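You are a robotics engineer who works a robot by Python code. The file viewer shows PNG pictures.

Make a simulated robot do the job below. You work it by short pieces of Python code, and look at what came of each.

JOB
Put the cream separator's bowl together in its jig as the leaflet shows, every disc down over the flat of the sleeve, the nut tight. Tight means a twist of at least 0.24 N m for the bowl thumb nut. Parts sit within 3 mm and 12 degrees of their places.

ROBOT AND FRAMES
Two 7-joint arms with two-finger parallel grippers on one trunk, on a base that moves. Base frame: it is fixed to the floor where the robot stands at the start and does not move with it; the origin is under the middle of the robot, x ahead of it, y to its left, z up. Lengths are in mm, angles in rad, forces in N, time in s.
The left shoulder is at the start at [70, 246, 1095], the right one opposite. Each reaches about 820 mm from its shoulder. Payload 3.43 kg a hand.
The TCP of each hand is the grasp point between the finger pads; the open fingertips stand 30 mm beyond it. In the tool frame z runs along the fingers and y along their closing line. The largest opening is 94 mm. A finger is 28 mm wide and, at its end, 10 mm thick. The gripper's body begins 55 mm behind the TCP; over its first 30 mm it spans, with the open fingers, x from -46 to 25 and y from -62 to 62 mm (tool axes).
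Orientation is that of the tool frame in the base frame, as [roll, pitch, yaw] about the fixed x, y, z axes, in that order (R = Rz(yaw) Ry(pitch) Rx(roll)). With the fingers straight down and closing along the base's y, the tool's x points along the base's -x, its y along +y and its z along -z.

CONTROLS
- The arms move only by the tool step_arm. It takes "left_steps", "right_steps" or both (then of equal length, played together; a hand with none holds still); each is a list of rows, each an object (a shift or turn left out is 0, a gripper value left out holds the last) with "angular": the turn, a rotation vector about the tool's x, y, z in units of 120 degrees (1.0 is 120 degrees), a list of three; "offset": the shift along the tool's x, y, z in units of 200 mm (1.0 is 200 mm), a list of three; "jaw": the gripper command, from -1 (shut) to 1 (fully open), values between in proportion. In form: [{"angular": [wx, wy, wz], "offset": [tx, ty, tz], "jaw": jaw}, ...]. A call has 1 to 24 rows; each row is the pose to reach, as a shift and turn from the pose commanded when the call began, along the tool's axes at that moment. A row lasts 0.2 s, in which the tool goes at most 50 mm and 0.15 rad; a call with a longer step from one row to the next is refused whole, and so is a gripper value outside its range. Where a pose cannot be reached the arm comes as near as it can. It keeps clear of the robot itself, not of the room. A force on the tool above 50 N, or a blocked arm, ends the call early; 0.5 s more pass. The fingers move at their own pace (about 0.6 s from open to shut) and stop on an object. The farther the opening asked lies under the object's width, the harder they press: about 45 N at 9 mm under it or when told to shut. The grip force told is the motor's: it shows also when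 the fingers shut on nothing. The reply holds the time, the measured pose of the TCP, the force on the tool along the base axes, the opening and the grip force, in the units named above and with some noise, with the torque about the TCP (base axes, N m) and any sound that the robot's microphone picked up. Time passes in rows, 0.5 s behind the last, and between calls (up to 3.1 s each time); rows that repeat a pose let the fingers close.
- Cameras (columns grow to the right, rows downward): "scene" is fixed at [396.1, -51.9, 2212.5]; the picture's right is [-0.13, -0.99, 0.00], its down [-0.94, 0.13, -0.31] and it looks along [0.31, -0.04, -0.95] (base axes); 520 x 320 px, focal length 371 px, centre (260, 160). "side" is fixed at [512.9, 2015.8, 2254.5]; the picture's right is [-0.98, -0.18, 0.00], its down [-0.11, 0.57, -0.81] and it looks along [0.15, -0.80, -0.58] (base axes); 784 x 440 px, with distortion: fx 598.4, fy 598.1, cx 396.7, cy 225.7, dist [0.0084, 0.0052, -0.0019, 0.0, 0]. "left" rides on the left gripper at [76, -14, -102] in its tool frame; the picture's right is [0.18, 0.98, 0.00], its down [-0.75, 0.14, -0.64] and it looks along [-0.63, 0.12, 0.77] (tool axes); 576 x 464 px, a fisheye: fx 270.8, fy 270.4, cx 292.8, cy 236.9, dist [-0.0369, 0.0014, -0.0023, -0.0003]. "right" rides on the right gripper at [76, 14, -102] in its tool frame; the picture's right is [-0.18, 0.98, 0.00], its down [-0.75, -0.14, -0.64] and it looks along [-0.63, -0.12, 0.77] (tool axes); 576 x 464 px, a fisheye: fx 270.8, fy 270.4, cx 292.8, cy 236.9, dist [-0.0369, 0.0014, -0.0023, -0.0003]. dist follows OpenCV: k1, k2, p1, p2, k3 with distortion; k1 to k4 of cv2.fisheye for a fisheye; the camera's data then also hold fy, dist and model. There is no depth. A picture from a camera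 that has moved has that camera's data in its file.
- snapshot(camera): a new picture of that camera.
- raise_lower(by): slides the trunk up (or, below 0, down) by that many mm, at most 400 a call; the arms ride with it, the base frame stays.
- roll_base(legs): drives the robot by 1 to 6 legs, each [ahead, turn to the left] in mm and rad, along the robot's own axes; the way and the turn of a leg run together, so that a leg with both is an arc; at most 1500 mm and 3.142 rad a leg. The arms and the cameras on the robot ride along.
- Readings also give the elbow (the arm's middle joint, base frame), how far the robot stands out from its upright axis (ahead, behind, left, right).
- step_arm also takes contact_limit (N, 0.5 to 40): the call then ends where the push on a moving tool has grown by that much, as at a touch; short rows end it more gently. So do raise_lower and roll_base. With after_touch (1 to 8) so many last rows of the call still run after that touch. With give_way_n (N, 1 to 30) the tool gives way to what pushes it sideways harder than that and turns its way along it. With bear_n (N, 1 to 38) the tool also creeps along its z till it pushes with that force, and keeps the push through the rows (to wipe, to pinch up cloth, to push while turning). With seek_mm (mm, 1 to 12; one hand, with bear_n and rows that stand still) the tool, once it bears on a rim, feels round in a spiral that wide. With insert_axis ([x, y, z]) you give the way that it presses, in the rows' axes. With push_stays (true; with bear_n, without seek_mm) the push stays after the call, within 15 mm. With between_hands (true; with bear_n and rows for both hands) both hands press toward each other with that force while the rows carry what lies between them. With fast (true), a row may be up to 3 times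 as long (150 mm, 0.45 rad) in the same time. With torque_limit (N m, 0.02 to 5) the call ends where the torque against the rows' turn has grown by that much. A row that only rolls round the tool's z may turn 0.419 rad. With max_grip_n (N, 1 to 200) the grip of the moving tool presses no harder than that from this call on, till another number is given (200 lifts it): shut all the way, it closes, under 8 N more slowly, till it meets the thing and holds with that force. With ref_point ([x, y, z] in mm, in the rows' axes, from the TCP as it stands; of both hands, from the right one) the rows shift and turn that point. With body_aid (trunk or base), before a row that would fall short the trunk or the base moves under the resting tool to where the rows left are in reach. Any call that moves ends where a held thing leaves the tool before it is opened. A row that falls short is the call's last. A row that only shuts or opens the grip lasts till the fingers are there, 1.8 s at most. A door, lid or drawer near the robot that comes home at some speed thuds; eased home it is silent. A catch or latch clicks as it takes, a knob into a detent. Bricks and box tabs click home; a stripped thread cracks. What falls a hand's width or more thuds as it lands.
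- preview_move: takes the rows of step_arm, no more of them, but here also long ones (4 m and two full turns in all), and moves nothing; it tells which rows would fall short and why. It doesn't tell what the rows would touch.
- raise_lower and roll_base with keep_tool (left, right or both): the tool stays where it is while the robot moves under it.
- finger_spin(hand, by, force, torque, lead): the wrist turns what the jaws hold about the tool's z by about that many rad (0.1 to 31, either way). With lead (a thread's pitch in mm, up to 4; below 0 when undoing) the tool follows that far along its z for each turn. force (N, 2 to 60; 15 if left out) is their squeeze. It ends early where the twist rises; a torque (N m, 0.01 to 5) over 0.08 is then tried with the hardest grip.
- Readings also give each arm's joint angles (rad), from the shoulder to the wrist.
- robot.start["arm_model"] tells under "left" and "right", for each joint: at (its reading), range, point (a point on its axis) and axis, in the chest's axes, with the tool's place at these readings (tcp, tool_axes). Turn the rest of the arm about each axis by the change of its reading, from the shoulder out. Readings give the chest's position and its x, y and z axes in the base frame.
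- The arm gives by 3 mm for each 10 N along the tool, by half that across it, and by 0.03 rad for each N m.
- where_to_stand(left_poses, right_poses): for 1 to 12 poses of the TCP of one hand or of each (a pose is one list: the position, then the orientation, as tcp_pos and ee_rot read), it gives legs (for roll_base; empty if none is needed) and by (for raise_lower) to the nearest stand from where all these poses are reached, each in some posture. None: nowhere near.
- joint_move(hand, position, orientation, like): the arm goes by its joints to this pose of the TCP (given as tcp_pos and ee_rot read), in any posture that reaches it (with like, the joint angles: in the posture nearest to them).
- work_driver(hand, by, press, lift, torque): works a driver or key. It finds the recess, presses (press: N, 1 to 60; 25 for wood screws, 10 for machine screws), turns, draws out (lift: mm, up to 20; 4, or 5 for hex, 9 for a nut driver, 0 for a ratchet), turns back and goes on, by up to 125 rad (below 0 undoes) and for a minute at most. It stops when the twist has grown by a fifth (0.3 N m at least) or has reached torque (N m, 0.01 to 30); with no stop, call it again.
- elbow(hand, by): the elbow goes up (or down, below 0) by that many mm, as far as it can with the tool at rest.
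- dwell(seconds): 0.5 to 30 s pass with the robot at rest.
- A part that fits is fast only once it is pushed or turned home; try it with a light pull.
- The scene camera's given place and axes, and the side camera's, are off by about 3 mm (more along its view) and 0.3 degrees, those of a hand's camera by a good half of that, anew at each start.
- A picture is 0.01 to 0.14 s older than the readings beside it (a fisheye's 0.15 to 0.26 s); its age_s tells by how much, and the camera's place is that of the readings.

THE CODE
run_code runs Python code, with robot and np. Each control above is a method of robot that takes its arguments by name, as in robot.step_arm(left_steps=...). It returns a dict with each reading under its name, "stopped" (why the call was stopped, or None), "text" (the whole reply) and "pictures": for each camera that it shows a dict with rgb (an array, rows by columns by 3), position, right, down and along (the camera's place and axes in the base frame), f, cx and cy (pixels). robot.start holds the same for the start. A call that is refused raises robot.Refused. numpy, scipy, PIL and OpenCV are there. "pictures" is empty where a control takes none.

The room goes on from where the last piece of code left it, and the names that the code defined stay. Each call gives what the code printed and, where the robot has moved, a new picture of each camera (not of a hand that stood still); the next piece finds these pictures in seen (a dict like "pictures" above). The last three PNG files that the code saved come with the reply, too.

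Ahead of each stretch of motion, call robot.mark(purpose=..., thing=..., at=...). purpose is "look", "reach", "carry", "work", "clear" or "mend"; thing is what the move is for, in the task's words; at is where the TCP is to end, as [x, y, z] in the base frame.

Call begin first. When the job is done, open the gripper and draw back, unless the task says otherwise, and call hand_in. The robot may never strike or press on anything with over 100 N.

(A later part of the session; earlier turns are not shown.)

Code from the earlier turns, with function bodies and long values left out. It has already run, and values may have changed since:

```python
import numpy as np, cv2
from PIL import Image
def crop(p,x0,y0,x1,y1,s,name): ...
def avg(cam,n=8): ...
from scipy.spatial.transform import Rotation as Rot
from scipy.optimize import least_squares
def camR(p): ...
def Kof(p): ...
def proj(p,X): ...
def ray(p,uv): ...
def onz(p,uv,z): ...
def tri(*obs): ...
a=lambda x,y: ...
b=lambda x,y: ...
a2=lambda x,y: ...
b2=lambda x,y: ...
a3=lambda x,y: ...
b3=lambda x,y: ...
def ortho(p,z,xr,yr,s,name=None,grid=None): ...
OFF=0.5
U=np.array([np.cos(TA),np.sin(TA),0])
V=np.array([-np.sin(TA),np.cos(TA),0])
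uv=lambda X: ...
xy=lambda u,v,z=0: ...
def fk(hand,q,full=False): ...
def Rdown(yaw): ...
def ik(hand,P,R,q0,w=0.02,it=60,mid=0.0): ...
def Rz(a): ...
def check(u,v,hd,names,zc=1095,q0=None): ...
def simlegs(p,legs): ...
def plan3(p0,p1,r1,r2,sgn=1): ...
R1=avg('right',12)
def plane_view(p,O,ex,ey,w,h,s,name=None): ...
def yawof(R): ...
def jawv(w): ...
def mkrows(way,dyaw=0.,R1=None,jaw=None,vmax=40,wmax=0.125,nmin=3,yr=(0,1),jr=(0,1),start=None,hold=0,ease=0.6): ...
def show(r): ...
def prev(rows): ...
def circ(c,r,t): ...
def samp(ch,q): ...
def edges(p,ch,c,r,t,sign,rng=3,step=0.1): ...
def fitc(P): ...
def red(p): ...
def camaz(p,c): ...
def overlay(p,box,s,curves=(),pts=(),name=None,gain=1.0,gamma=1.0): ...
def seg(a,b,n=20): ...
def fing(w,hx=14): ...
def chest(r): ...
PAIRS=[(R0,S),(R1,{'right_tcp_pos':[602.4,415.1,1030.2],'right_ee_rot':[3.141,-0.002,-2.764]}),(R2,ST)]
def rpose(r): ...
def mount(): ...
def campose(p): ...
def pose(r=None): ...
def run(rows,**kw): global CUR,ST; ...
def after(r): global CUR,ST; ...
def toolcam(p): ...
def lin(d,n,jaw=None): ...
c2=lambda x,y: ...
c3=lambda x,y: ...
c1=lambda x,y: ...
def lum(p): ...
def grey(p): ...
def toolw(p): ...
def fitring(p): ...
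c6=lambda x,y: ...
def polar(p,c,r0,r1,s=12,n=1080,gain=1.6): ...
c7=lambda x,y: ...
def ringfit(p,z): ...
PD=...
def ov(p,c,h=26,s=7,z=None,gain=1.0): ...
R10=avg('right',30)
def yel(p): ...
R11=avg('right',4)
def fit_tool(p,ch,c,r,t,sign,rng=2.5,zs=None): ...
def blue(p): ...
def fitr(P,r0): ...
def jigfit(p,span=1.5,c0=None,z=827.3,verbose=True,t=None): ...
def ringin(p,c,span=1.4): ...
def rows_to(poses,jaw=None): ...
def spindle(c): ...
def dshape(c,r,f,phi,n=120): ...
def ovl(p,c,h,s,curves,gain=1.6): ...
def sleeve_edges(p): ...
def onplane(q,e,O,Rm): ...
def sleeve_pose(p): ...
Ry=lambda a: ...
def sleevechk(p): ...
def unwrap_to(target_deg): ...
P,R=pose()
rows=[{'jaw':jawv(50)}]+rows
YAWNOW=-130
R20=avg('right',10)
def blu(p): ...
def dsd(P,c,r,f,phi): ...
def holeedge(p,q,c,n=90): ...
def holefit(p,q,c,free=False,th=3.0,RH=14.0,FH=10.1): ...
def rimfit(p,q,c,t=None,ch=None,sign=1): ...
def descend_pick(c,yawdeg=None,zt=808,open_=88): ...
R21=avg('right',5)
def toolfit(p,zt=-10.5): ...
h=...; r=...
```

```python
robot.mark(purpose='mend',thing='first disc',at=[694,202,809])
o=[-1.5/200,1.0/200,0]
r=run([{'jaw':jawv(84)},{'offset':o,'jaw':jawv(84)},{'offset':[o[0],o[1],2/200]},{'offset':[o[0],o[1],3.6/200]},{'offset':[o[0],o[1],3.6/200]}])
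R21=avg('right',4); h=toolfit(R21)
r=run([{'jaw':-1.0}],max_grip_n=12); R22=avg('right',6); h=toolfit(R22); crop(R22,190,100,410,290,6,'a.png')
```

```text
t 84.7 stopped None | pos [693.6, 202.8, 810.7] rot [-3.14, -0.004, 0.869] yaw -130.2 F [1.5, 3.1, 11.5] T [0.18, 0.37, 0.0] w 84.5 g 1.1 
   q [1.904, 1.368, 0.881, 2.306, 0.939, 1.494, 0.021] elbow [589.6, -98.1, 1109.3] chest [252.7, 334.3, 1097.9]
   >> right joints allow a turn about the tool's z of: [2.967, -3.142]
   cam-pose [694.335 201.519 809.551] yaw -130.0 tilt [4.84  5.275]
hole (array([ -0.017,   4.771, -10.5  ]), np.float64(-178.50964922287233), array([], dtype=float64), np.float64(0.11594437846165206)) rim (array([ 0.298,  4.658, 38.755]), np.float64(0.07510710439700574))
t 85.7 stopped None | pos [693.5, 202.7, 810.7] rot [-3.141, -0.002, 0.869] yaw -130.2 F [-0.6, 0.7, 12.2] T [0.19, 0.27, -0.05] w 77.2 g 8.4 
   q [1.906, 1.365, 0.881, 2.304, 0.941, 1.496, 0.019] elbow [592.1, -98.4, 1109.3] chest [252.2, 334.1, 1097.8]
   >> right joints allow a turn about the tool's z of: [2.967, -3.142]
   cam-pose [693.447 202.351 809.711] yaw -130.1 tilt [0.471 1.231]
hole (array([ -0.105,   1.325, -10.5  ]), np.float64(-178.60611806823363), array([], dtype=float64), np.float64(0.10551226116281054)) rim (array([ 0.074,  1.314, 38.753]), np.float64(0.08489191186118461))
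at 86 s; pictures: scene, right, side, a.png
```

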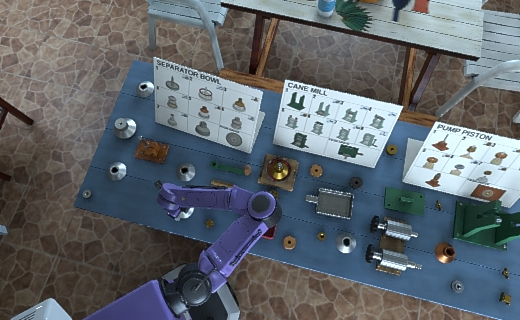

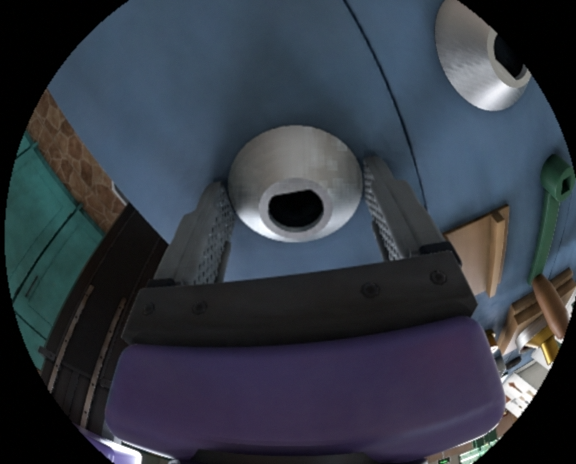

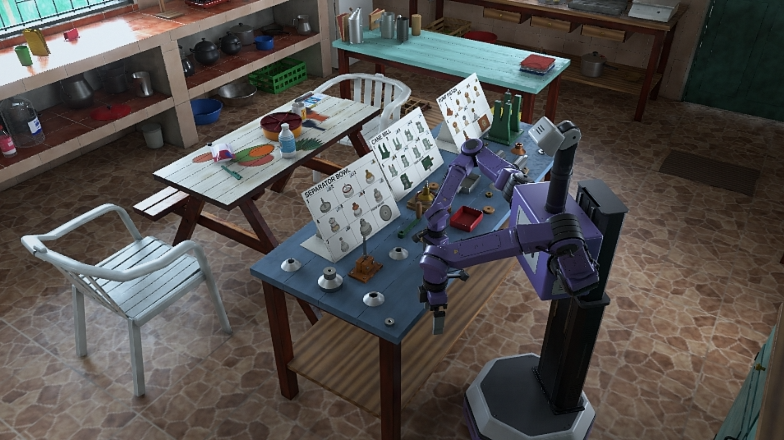

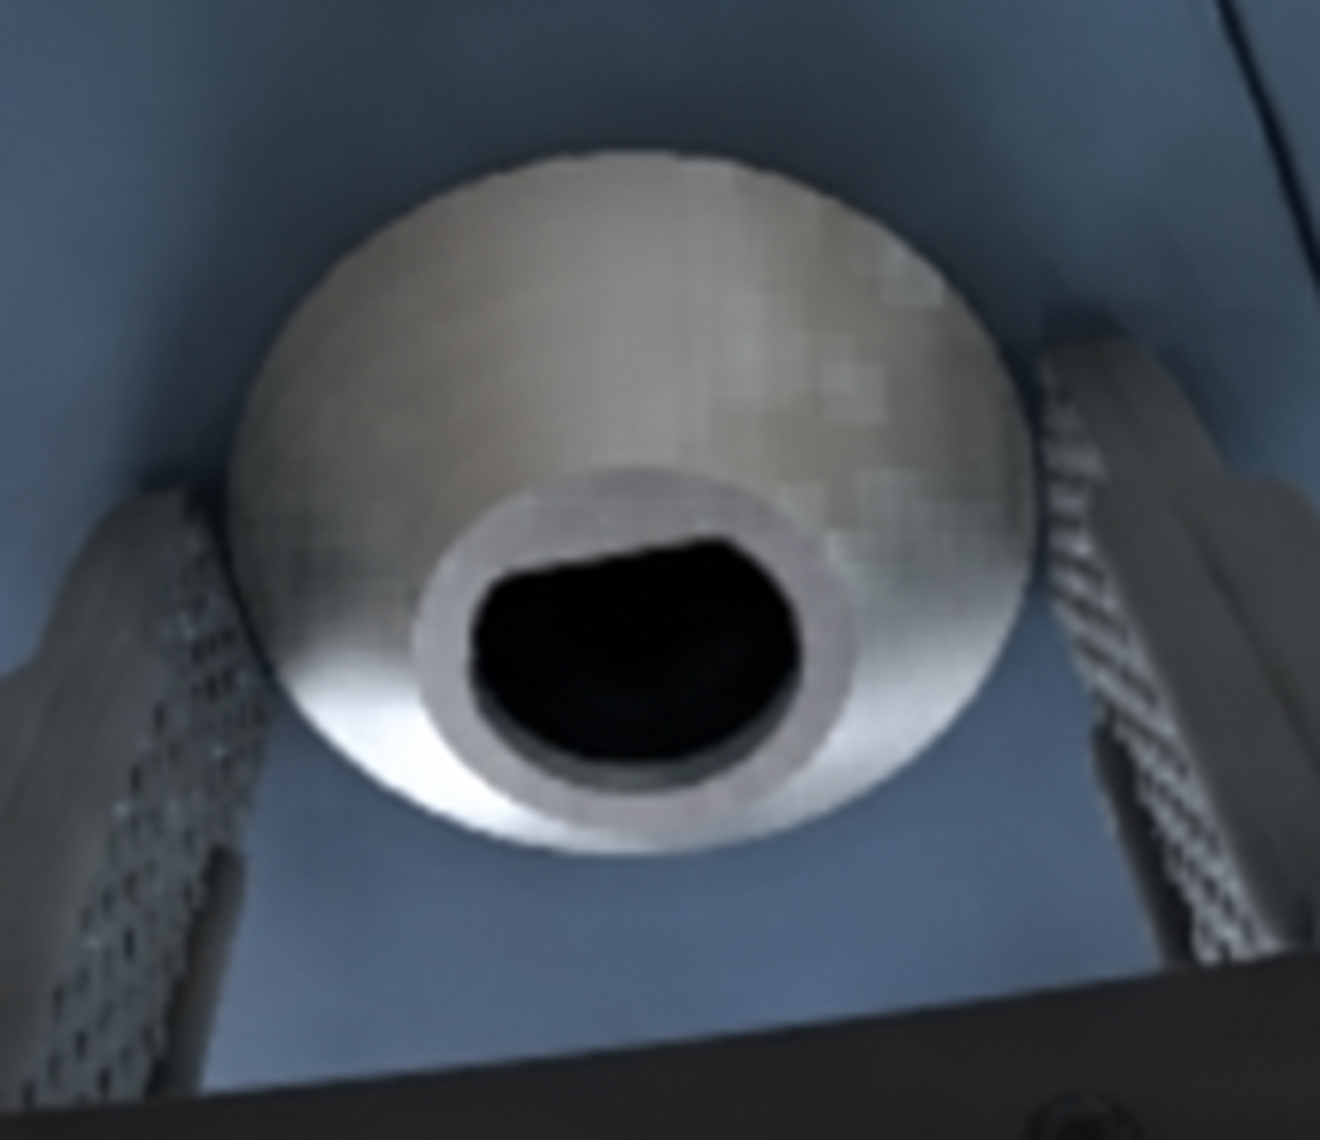

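```python
robot.mark(purpose='carry',thing='first disc',at=[784,-186,859])
r=run([{'offset':[0,0,-z/200]} for z in (3,7,13,20,26)])
R23=avg('right',6); h=toolfit(R23); crop(R23,190,100,410,290,5,'a.png')
```

```text
t 87.0 stopped stopped in row 5 (right hand): the held thing left the tool; the commanded pose is now the measured one | pos [693.6, 201.1, 816.5] rot [-3.139, 0.0, 0.869] yaw -130.2 F [-1.0, 1.1, 1.8] T [-0.04, 0.01, -0.03] w 65.9 g 2.3 
   q [1.927, 1.377, 0.883, 2.316, 0.944, 1.52, 0.007] elbow [588.0, -100.0, 1108.8] chest [254.1, 334.4, 1098.7]
   >> right joints allow a turn about the tool's z of: [2.967, -3.142]
   >> stopped in row 5 (right hand): the held thing left the tool; the commanded pose is now the measured one
   cam-pose [694.231 200.236 818.006] yaw -130.3 tilt [-1.08   1.192]
hole (array([ -7.   ,   1.677, -10.5  ]), np.float64(-178.7066028380816), array([], dtype=float64), np.float64(0.4923317800983398)) rim (array([-7.025,  1.61 , 36.3  ]), np.float64(0.111613850651473))
at 87 s; pictures: scene, right, side, a.png
```

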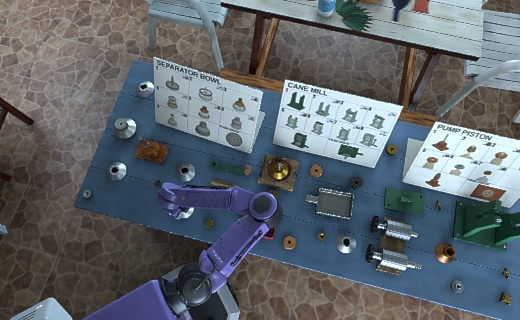

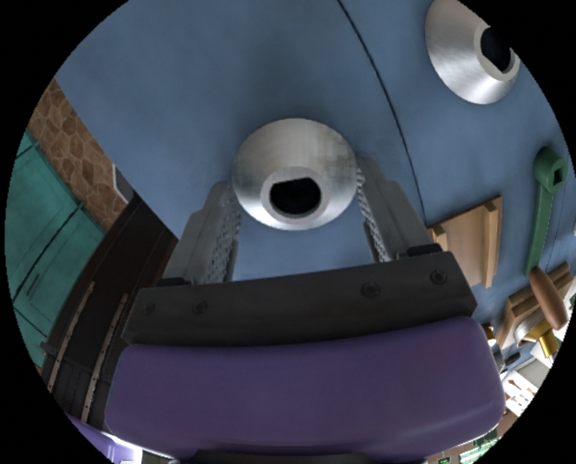

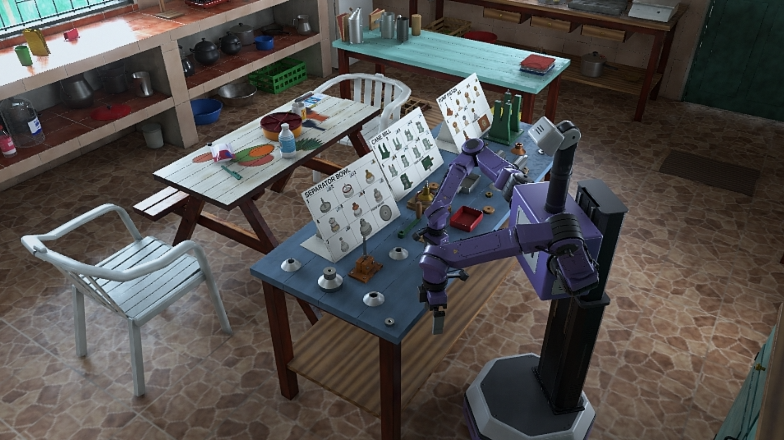

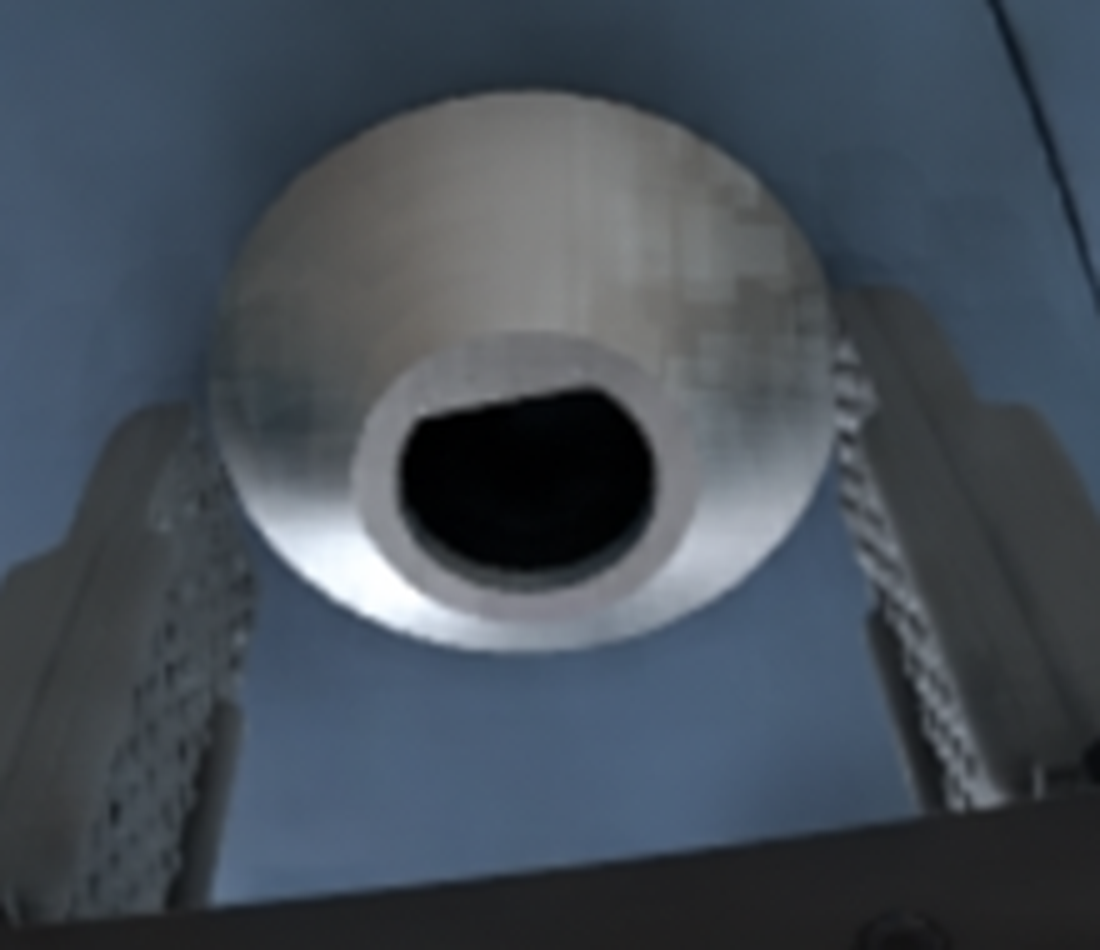

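```python
for i,(p,r_) in enumerate(PAIRS[-7:]): print(len(PAIRS)-7+i,r_['right_width'],r_['right_force'],r_['right_ft_torque'])
A1=PAIRS[-4][0]
i1=overlay(R11,(420,45,520,160),8,gain=1.4); i2=overlay(R23,(420,0,520,115),8,gain=1.4)
Image.fromarray(np.hstack([i1,i2])).save('a.png')
def disc_pose(p,v0=(0,1,-29.5,0,0),RR=38.4,HH=20.,verbose=True):
    """rim centre and tilt in the tool-riding frame"""
    q=toolw(p); v=np.array(list(v0)+[np.pi],float); L=lum(p)
    hc,ph,_,_=holefit(p,q,[v[0],v[1],v[2]+HH],RH=13.9,FH=10.6); eh=holeedge(p,q,hc); v[5]=np.deg2rad(ph)
    t=np.r_[np.linspace(-1.0,1.0,30),np.pi+np.linspace(-1.1,1.1,35)]; c=np.array([hc[0],hc[1],v[2]])
    for rng in (4,1.5):
        er,g,_=edges(q,L,c,RR,t,0,rng); c[:2]=fitc(onz(q,er,c[2]))[0][:2]
    def f(v):
        Rm=Rot.from_rotvec([v[3],v[4],0]).as_matrix(); O=v[:3]; z3=np.zeros(3)
        A=onplane(q,er,O,Rm); B=onplane(q,eh,O+HH*Rm[:,2],Rm); C=onplane(q,eh,O+(HH-3)*Rm[:,2],Rm)
        return np.r_[np.hypot(A[:,0],A[:,1])-RR,np.maximum(dsd(B,z3,13.8,10.5,v[5]),dsd(C,z3,13.8,10.5,v[5]))]
    s=least_squares(f,v,loss='soft_l1',f_scale=0.15); v=s.x
    if verbose: print('rim centre',v[:3],'tilt mrad',v[3:5]*1000,'flat %.1f'%(np.rad2deg(v[5])%360),'res %.2f'%np.median(abs(s.fun)))
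    return v
for k in (-5,-4,-3,-2): disc_pose(PAIRS[k][0])
disc_pose(R23,(0,1,-37,0,0))
Image.fromarray(np.vstack([np.hstack([overlay(p,(205,165,265,235),10,gain=2.2),overlay(p,(340,140,400,210),10,gain=2.2)]) for p in (A1,R22)])).save('b.png')
```

```text
20 26.8 [2.1, -2.7, 6.4] [-0.18, 0.2, 0.03]
21 89.5 [0.1, -0.2, 0.2] [-0.01, 0.0, 0.0]
22 87.7 [0.0, -0.3, 0.4] [-0.05, -0.02, -0.03]
23 73.5 [-2.3, 1.4, 7.9] [-0.18, -0.17, 0.01]
24 84.5 [1.5, 3.1, 11.5] [0.18, 0.37, 0.0]
25 77.2 [-0.6, 0.7, 12.2] [0.19, 0.27, -0.05]
26 65.9 [-1.0, 1.1, 1.8] [-0.04, 0.01, -0.03]
rim centre [  1.614   2.524 -29.611] tilt mrad [ 1.379 -6.607] flat 180.7 res 0.12
rim centre [  1.846   3.258 -31.273] tilt mrad [-58.16  -15.887] flat 180.8 res 0.12
rim centre [ -0.18    4.735 -29.958] tilt mrad [-3.984 -8.661] flat 181.4 res 0.11
rim centre [ -0.541   1.415 -29.62 ] tilt mrad [ 0.467 -6.353] flat 181.2 res 0.10
rim centre [ -1.411   1.461 -40.703] tilt mrad [ 1.154 -4.756] flat 181.4 res 0.10
at 87 s; pictures: a.png, b.png
```

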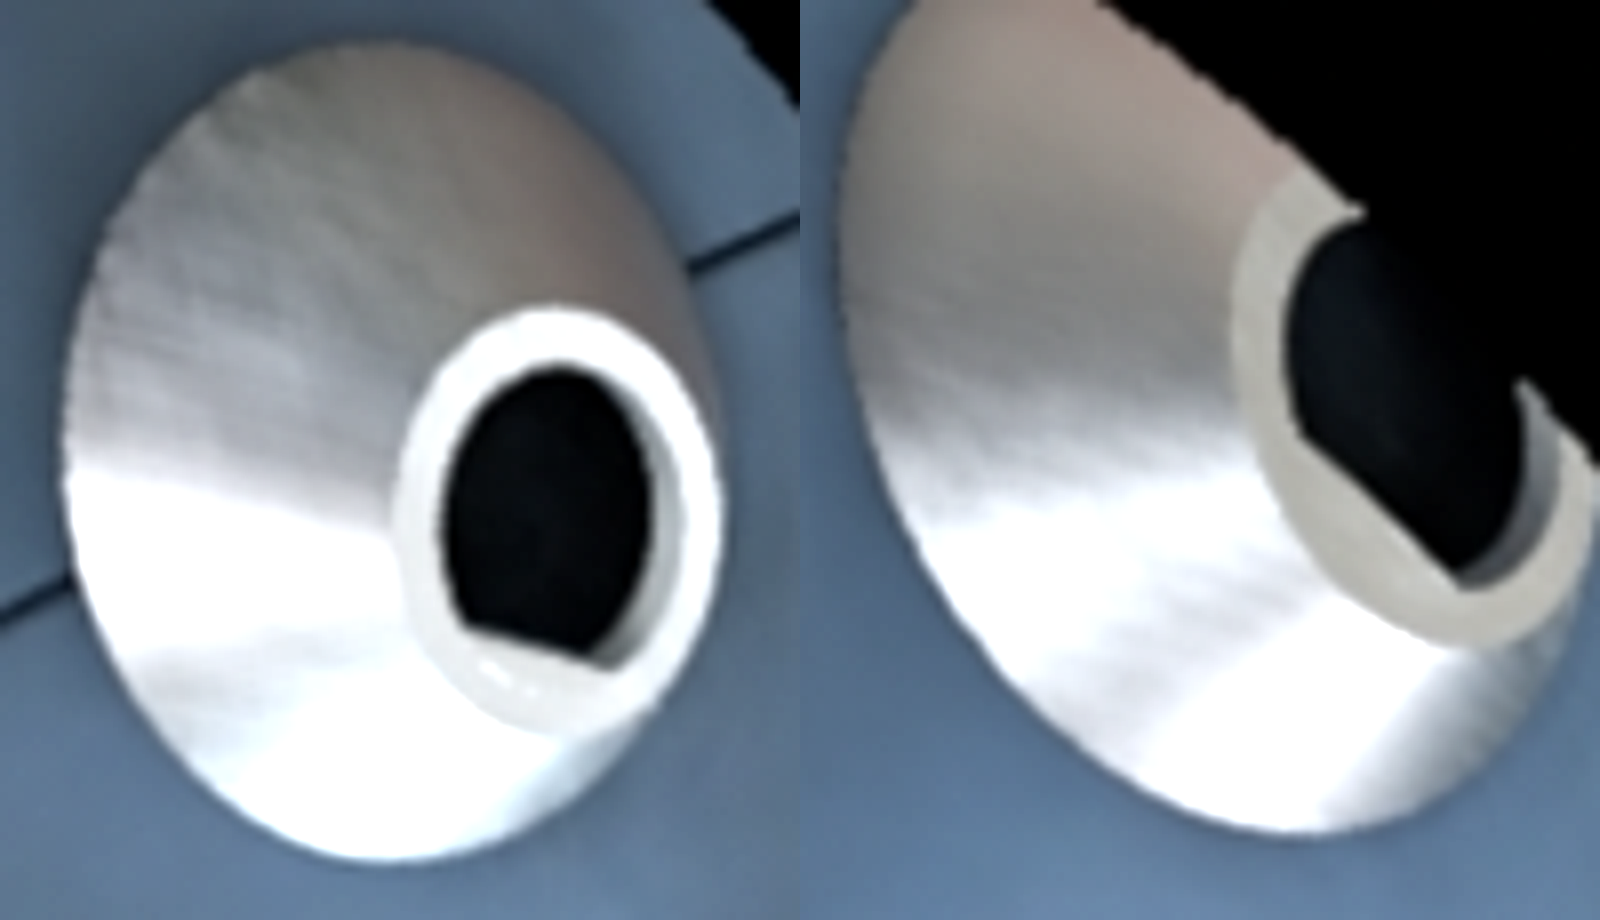

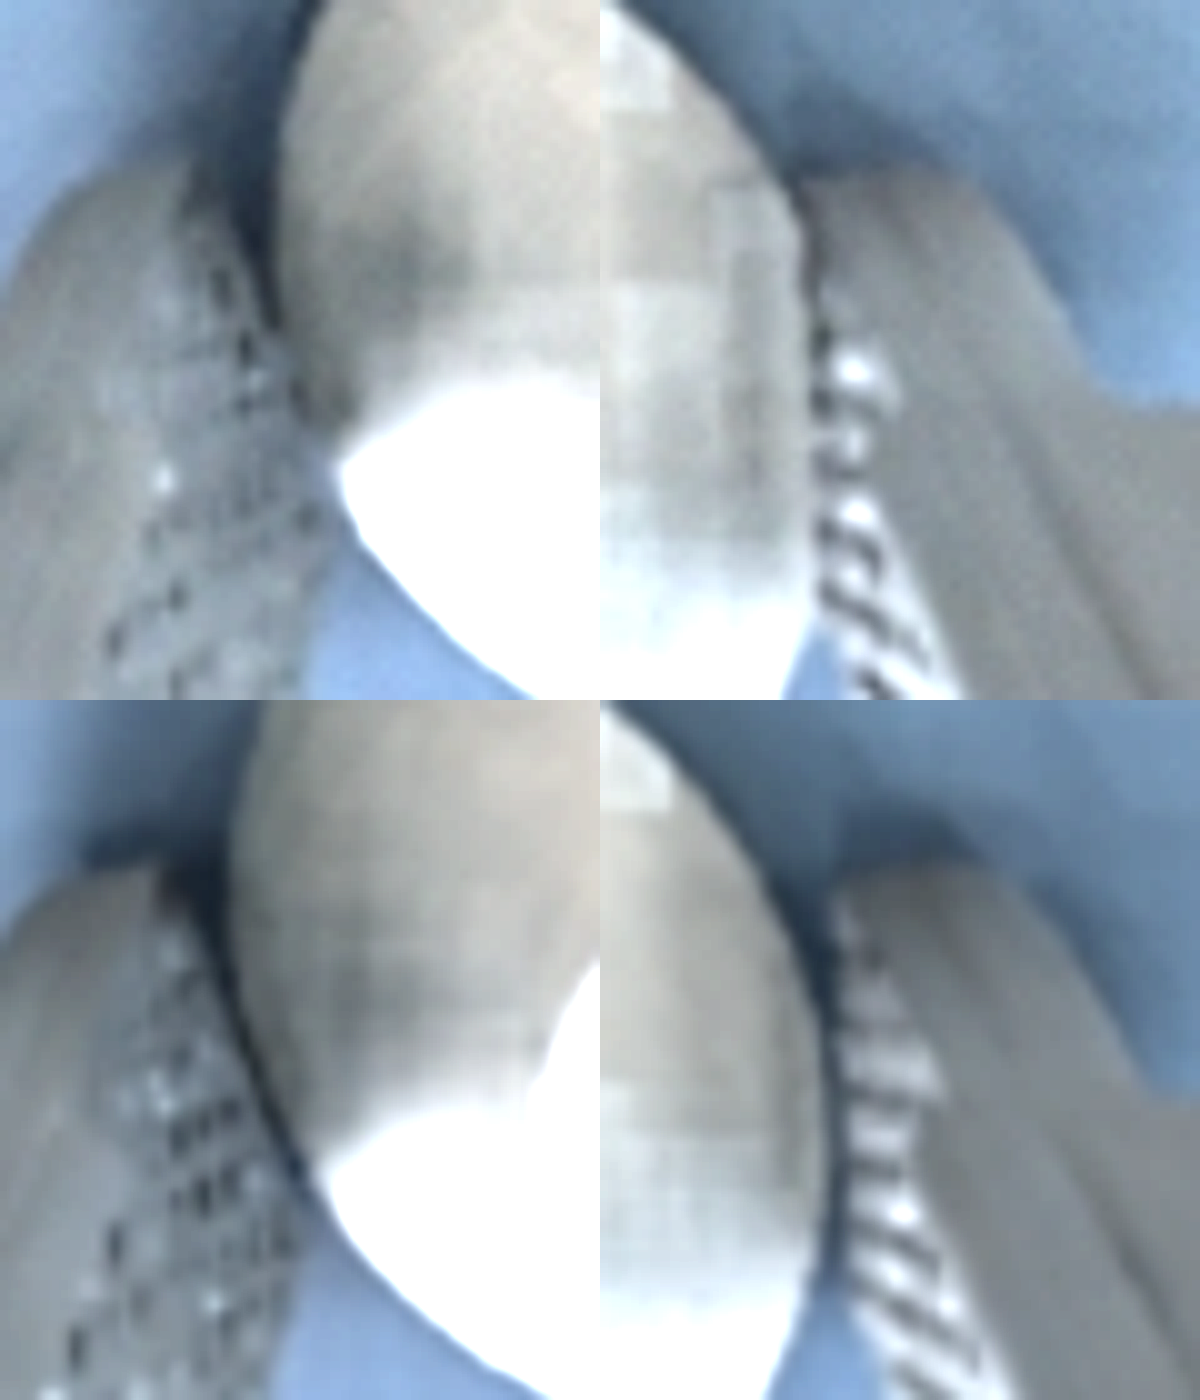

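```python
robot.mark(purpose='mend',thing='first disc',at=[694,202,809])
A120=np.deg2rad(120)
def trow(x,y,z,ax=0,ay=0,az=0,jaw=None):
    row={'offset':[x/200,y/200,z/200],'angular':[ax/A120,ay/A120,az/A120]}
    if jaw is not None: row['jaw']=jawv(jaw)
    return row
def tft(r):
    R=pose()[1]; return R.T@np.array(r['right_force']),R.T@np.array(r['right_ft_torque'])
rows=[trow(0.5,0,0,0.003,jaw=84),trow(1,0.4,4,0.008,jaw=84),trow(1,0.4,8,0.008),trow(1,0.4,11,0.008)]+[trow(1,0.4,13,0.008)]*4
r=run(rows); print('tool F,T',tft(r)); v=disc_pose(avg('right',4))
```

```text
t 88.8 stopped None | pos [694.2, 202.6, 809.9] rot [-3.141, -0.002, 0.869] yaw -130.2 F [-0.4, -4.3, 21.8] T [-0.09, -0.1, 0.01] w 84.2 g 0.1 
   q [1.909, 1.36, 0.876, 2.295, 0.948, 1.491, 0.017] elbow [588.7, -96.9, 1109.3] chest [251.5, 334.4, 1098.3]
   >> right joints allow a turn about the tool's z of: [2.967, -3.142]
   cam-pose [694.546 202.01  809.893] yaw -130.2 tilt [0.343 1.749]
tool F,T (array([ -3.509,   2.45 , -21.808]), array([-0.134, -0.004, -0.01 ]))
rim centre [ -0.008   0.871 -29.547] tilt mrad [ 0.177 -5.199] flat 181.2 res 0.08
at 89 s; pictures: scene, right, side
```

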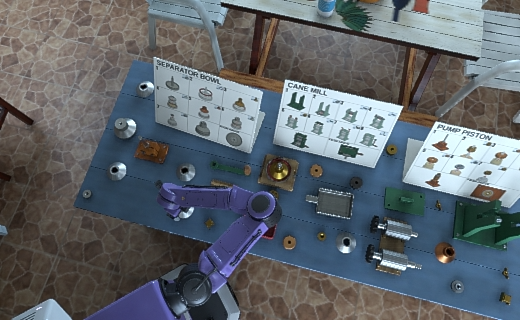

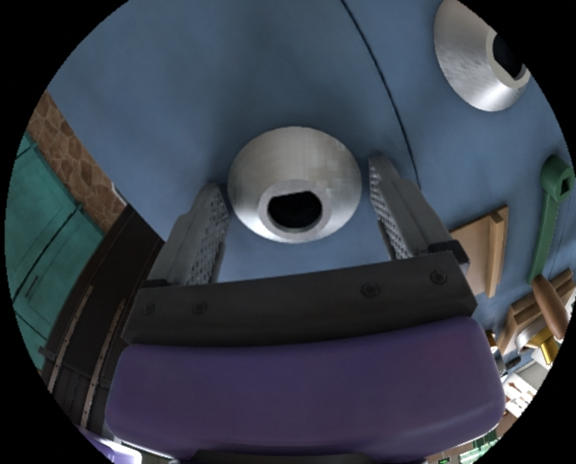

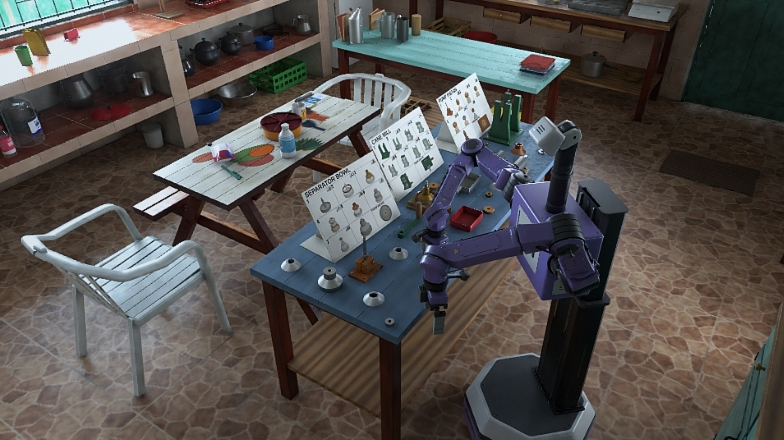

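```python
r=run([trow(-0.5,0.3,-3),trow(-0.5,0.3,-3,jaw=0),trow(-0.5,0.3,-3,jaw=0)],max_grip_n=20); print('tool F,T',tft(r)); v=disc_pose(avg('right',4))
r=run([trow(0,0,-z) for z in (1.5,3,4.5,6,8,11,14)]); print('tool F,T',tft(r)); R24=avg('right',6); v=disc_pose(R24); crop(R24,190,100,410,290,5,'a.png')
```

```text
t 90.6 stopped None | pos [695.0, 202.2, 811.2] rot [-3.126, -0.008, 0.869] yaw -130.2 F [1.2, -0.5, 15.9] T [0.21, 0.33, 0.03] w 75.3 g 17.4 
   q [1.915, 1.377, 0.878, 2.295, 0.962, 1.484, 0.0] elbow [587.5, -96.1, 1106.9] chest [252.5, 332.9, 1098.3]
   >> right joints allow a turn about the tool's z of: [2.967, -3.142]
   cam-pose [696.957 200.904 810.251] yaw -130.1 tilt [-7.631 16.648]
tool F,T (array([  0.516,   0.976, -15.915]), array([ 0.388, -0.053, -0.026]))
rim centre [  0.153   0.592 -30.216] tilt mrad [24.444 -5.902] flat 181.6 res 0.10
t 93.0 stopped stopped in row 7 (right hand): the held thing left the tool; the commanded pose is now the measured one | pos [696.3, 201.1, 822.7] rot [-3.13, 0.0, 0.866] yaw -130.4 F [-0.6, -0.4, 5.5] T [0.02, 0.01, 0.01] w 54.6 g 4.7 
   q [1.943, 1.381, 0.885, 2.309, 0.967, 1.527, -0.01] elbow [584.9, -99.8, 1107.8] chest [251.9, 333.3, 1098.8]
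   >> right joints allow a turn about the tool's z of: [2.967, -3.142]
   >> stopped in row 7 (right hand): the held thing left the tool; the commanded pose is now the measured one
   cam-pose [694.488 203.034 821.146] yaw -130.3 tilt [-6.455  9.067]
tool F,T (array([-0.678, -0.259, -5.499]), array([ 0.021,  0.009, -0.01 ]))
rim centre [ -1.963   1.468 -35.671] tilt mrad [ -5.631 -41.837] flat 189.7 res 0.43
at 93 s; pictures: scene, right, side, a.png
```

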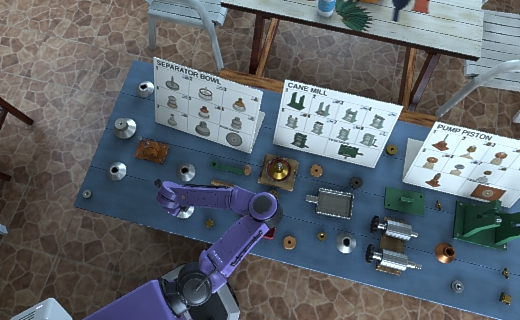

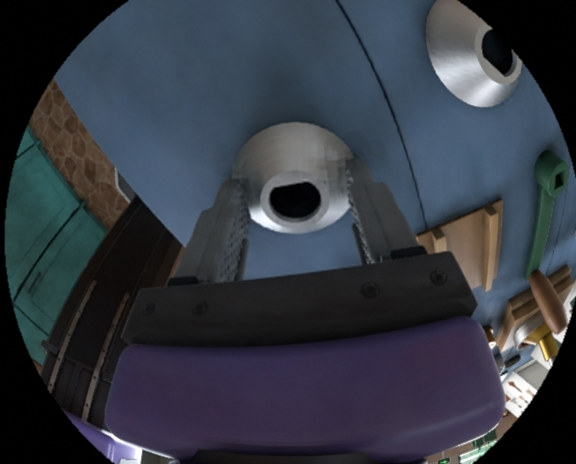

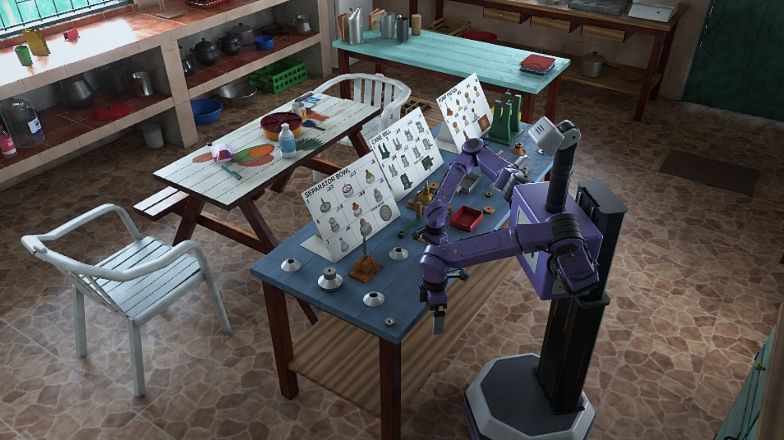

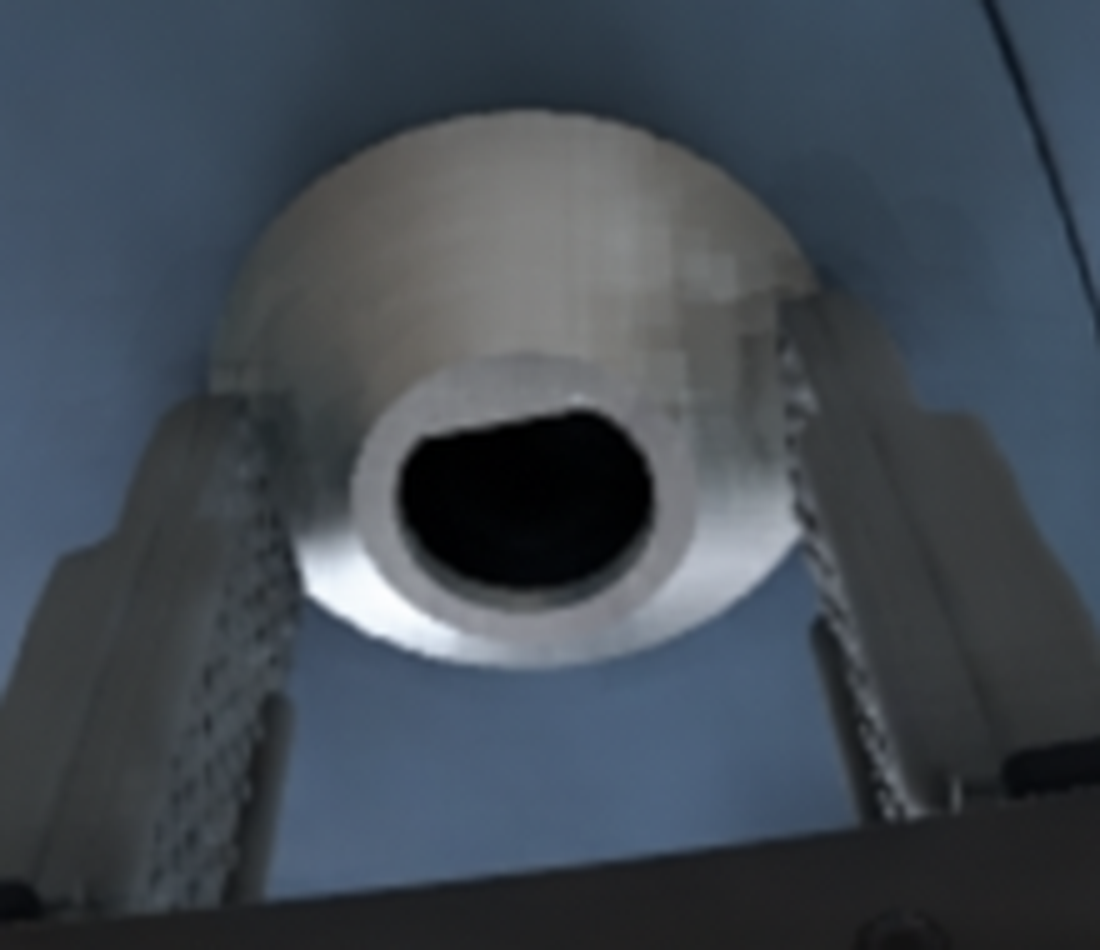

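```python
ZT=780.0
def tview(p,z,ur,vr,s,grid=None,gain=1.0):
    us=np.arange(ur[1],ur[0],-1/s); vs=np.arange(vr[1],vr[0],-1/s); A,B=np.meshgrid(us,vs,indexing='ij')
    P=A.reshape(-1,1)*U+B.reshape(-1,1)*V+[0,0,z]; q=proj(p,P).reshape(A.shape+(2,)).astype(np.float32)
    im=np.ascontiguousarray(np.clip(cv2.remap(p['rgb'],q[...,0]-OFF,q[...,1]-OFF,cv2.INTER_CUBIC)*gain,0,255).astype(np.uint8))
    if grid:
        for u in np.arange(np.ceil(ur[0]/grid+.01)*grid,ur[1],grid):
            y=int((ur[1]-u)*s); im[y,::8]=(255,255,0); cv2.putText(im,str(int(u)),(0,y),0,.4,(255,255,0),1)
        for v in np.arange(np.ceil(vr[0]/50+.01)*50,vr[1],50): cv2.putText(im,str(int(v)),(int((vr[1]-v)*s),10),0,.4,(0,255,255),1)
    return im
Image.fromarray(np.vstack([tview(p,ZT,(440,500),(380,780),4,10,1.3) for p in (R1,R10,R11,R20,R22)])).save('a.png')
Pd=pose(PAIRS[-2][1])[0]; print(uv(np.array([694.5,202.3,0])),uv(np.array([840,183.7,0])),uv(np.array([882.3,460,0])))
```

```text
[566.58  449.714   0.   ] [708.322 487.469   0.   ] [643.089 759.269   0.   ]
at 93 s; pictures: a.png
```

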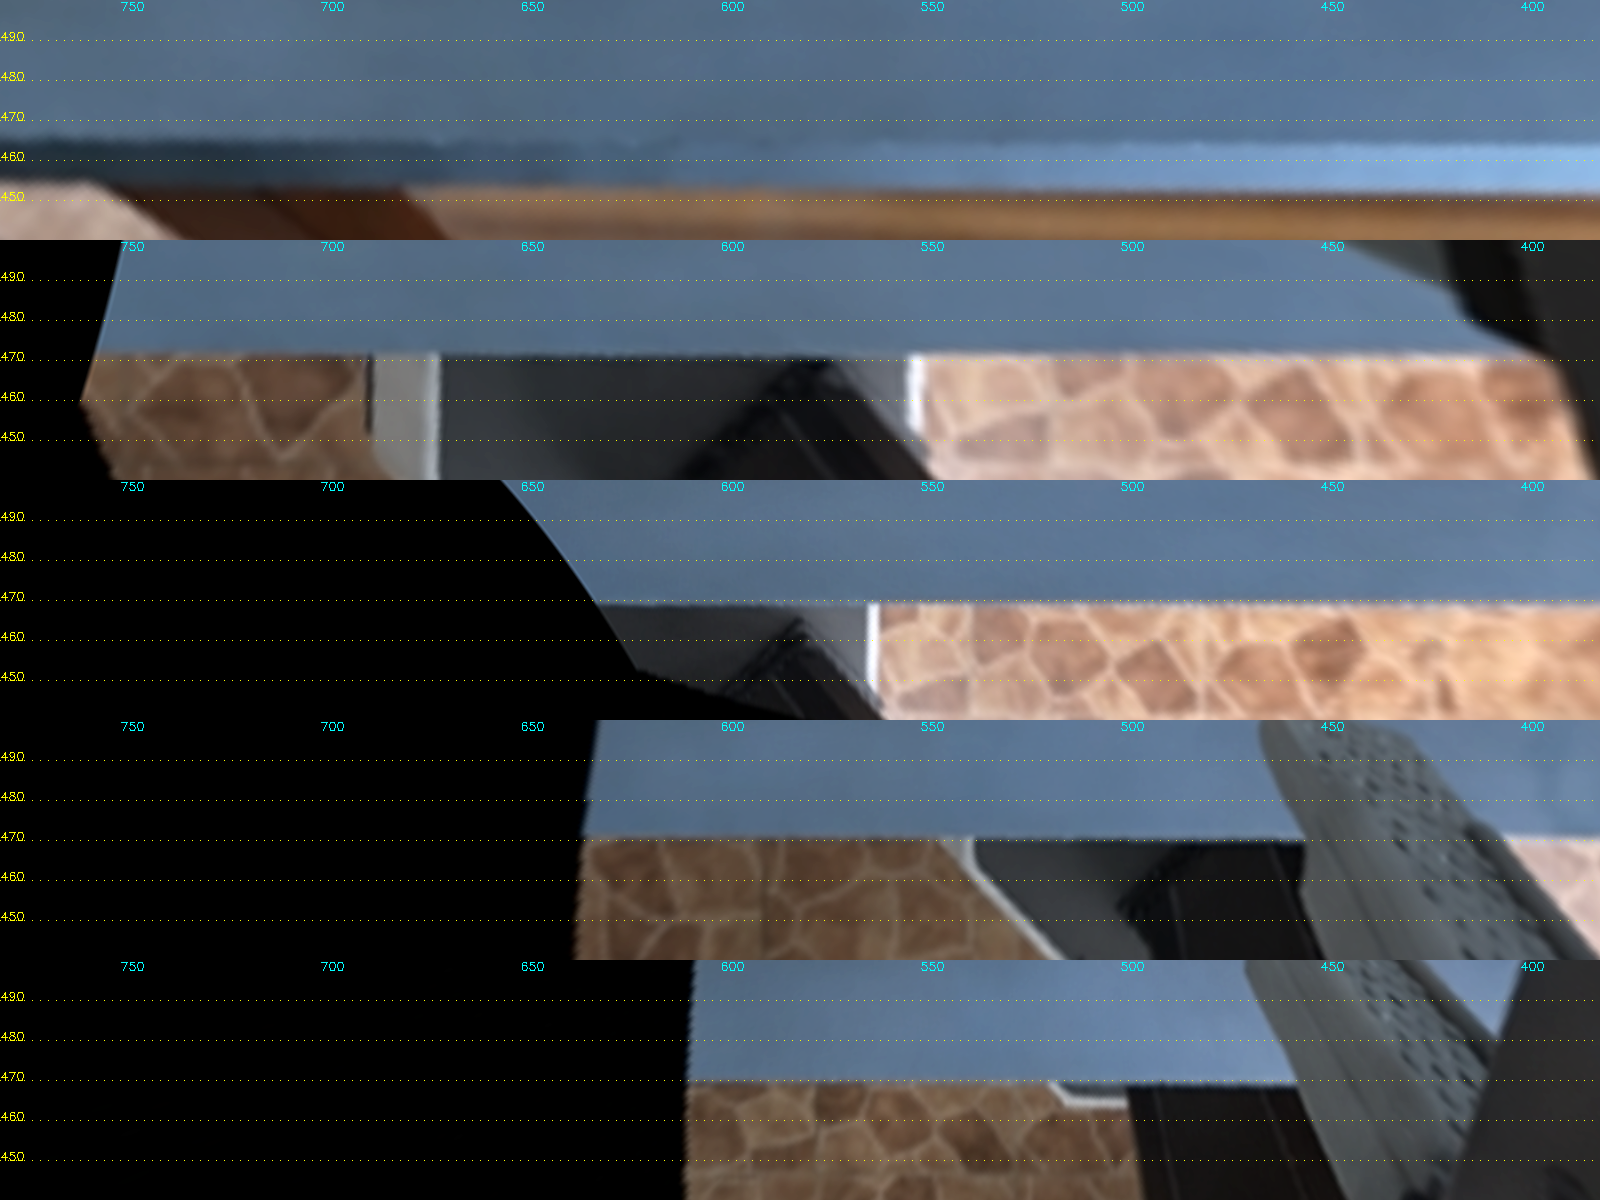

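```python
robot.mark(purpose='mend',thing='first disc',at=[float(x) for x in xy(517,489,812.5)])
UE=468.0; ZTOUCH=809.9
D0=np.array([694.8,202.5,0]); D1=xy(UE+14,515); dirv=(D1-D0)/np.linalg.norm(D1-D0); yd=np.rad2deg(np.arctan2(dirv[1],dirv[0]))-360; print(yd)
P=pose()[0]; Bk=D0-dirv*54
rows=mkrows([P+[0,0,15],(P+Bk)/2*[1,1,0]+[0,0,841],Bk+[0,0,832],Bk+[0,0,ZTOUCH+2.6]],unwrap_to(yd),vmax=12,yr=(0.08,0.85),wmax=0.13)
n=len(rows)
for i,x in enumerate(rows): x['jaw']=jawv(np.interp(i/(n-1),[0,0.3,0.7,1],[60,60,44,44]))
print(n); prev(rows); r=run(rows,max_grip_n=20); YAWNOW=yd
R25=avg('right',6); crop(R25,190,130,410,300,5,'a.png')
print(rimfit(R25,R25,[D0[0],D0[1],779],camaz(R25,D0)+np.linspace(-0.6,0.6,30)))
```

```text
-239.67098667039204
21
21 rows: every row is in reach
t 97.7 stopped None | pos [722.7, 155.1, 810.2] rot [3.139, 0.0, -1.041] yaw 120.4 F [0.2, 0.2, 0.4] T [0.02, -0.02, -0.01] w 43.6 g 0.1 
   q [1.932, 1.508, 0.881, 2.231, 0.929, 1.553, 1.705] elbow [556.4, -118.0, 1094.1] chest [252.4, 333.3, 1098.7]
   >> right joints allow a turn about the tool's z of: [1.222, -4.712]
   cam-pose [722.307 154.516 809.914] yaw 120.4 tilt [-2.876 -4.988]
(array([691.674, 200.206,  40.848]), np.float64(0.12835182789039123))
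at 98 s; pictures: scene, right, side, a.png
```

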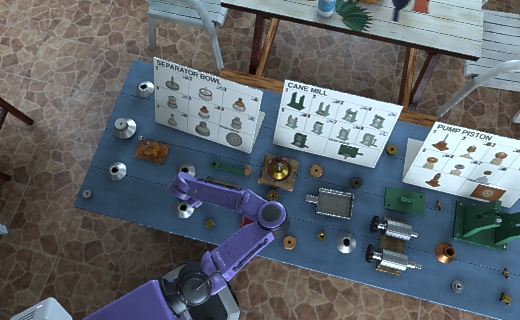

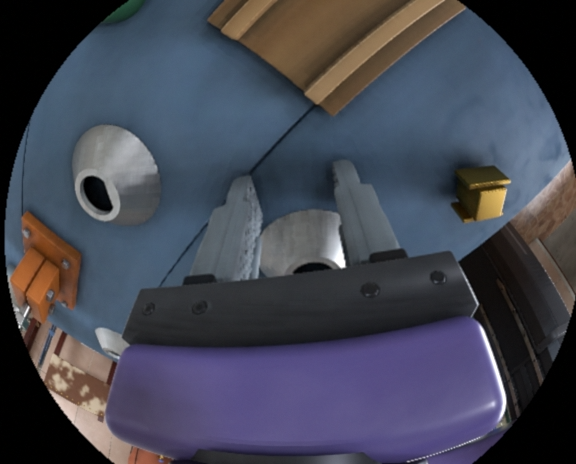

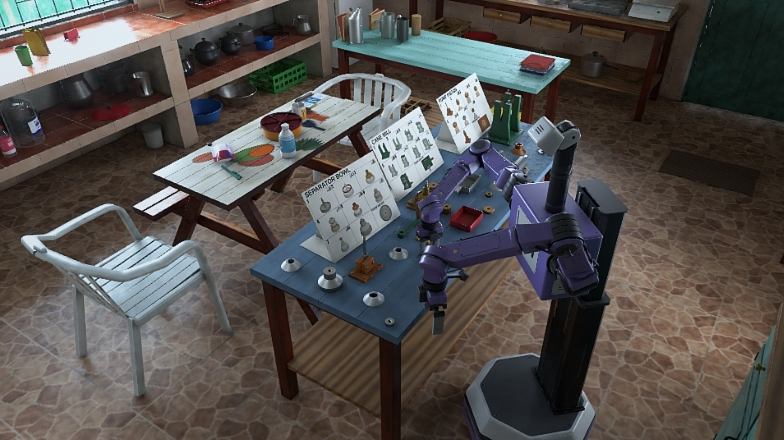

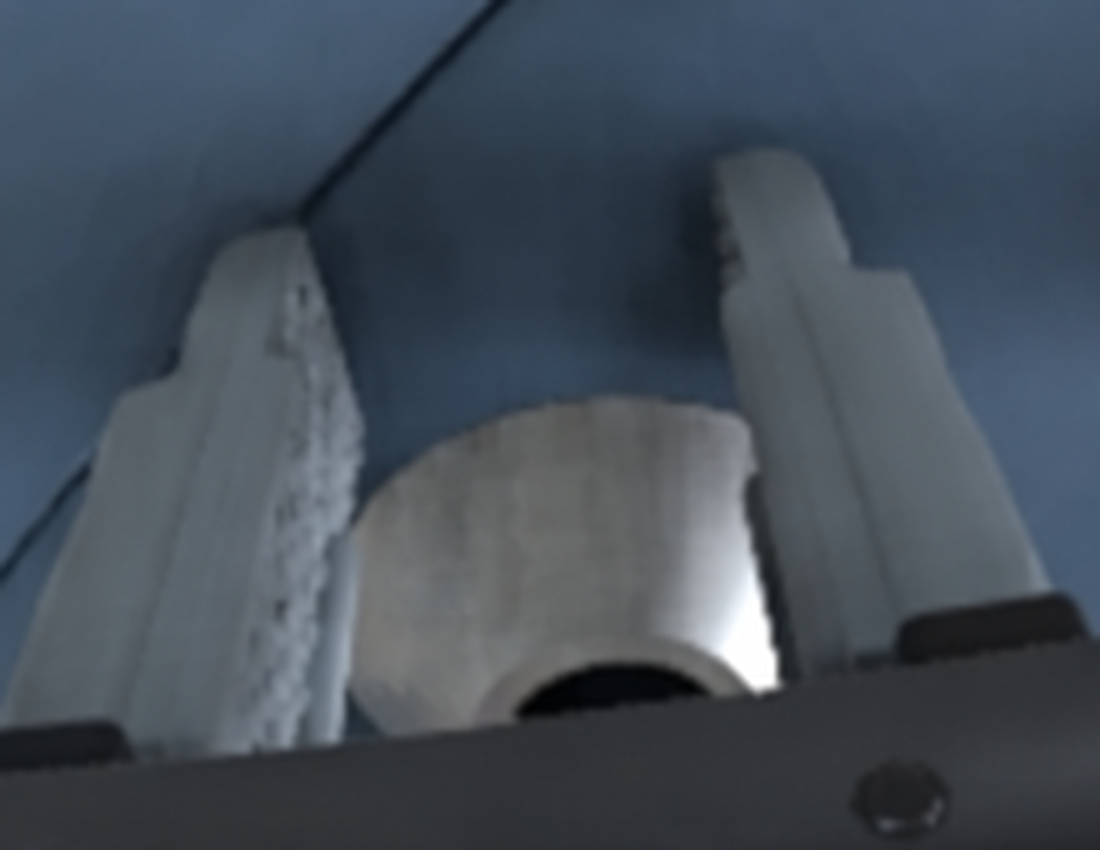

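```python
P,R=pose(); E=D1-dirv*43+[0,0,ZTOUCH+2.5]; S0=P+[0,0,2.5]+R[:,1]*3
n=20; rows=rows_to([(S0+(E-S0)*i/n,Rdown(np.deg2rad(yd))) for i in range(0,n+1)])
prev(rows); r=run(rows,contact_limit=8)
R26=avg('right',6); crop(R26,150,130,450,300,4,'a.png')
Image.fromarray(tview(R26,779,(430,540),(440,590),7,10,1.3)).save('b.png')
```

```text
21 rows: every row is in reach
t 103.2 stopped None | pos [663.9, 257.1, 813.7] rot [3.141, 0.005, -1.041] yaw 120.4 F [0.5, -1.1, 1.6] T [-0.01, -0.04, 0.02] w 43.6 g 0.0 
   q [1.792, 1.173, 0.998, 2.34, 0.946, 1.477, 2.168] elbow [629.6, -59.4, 1115.0] chest [253.4, 332.8, 1100.4]
   >> right joints allow a turn about the tool's z of: [0.873, -5.411]
   cam-pose [663.533 255.624 813.82 ] yaw 120.3 tilt [0.647 4.606]
at 103 s; pictures: scene, right, side, a.png, b.png
```

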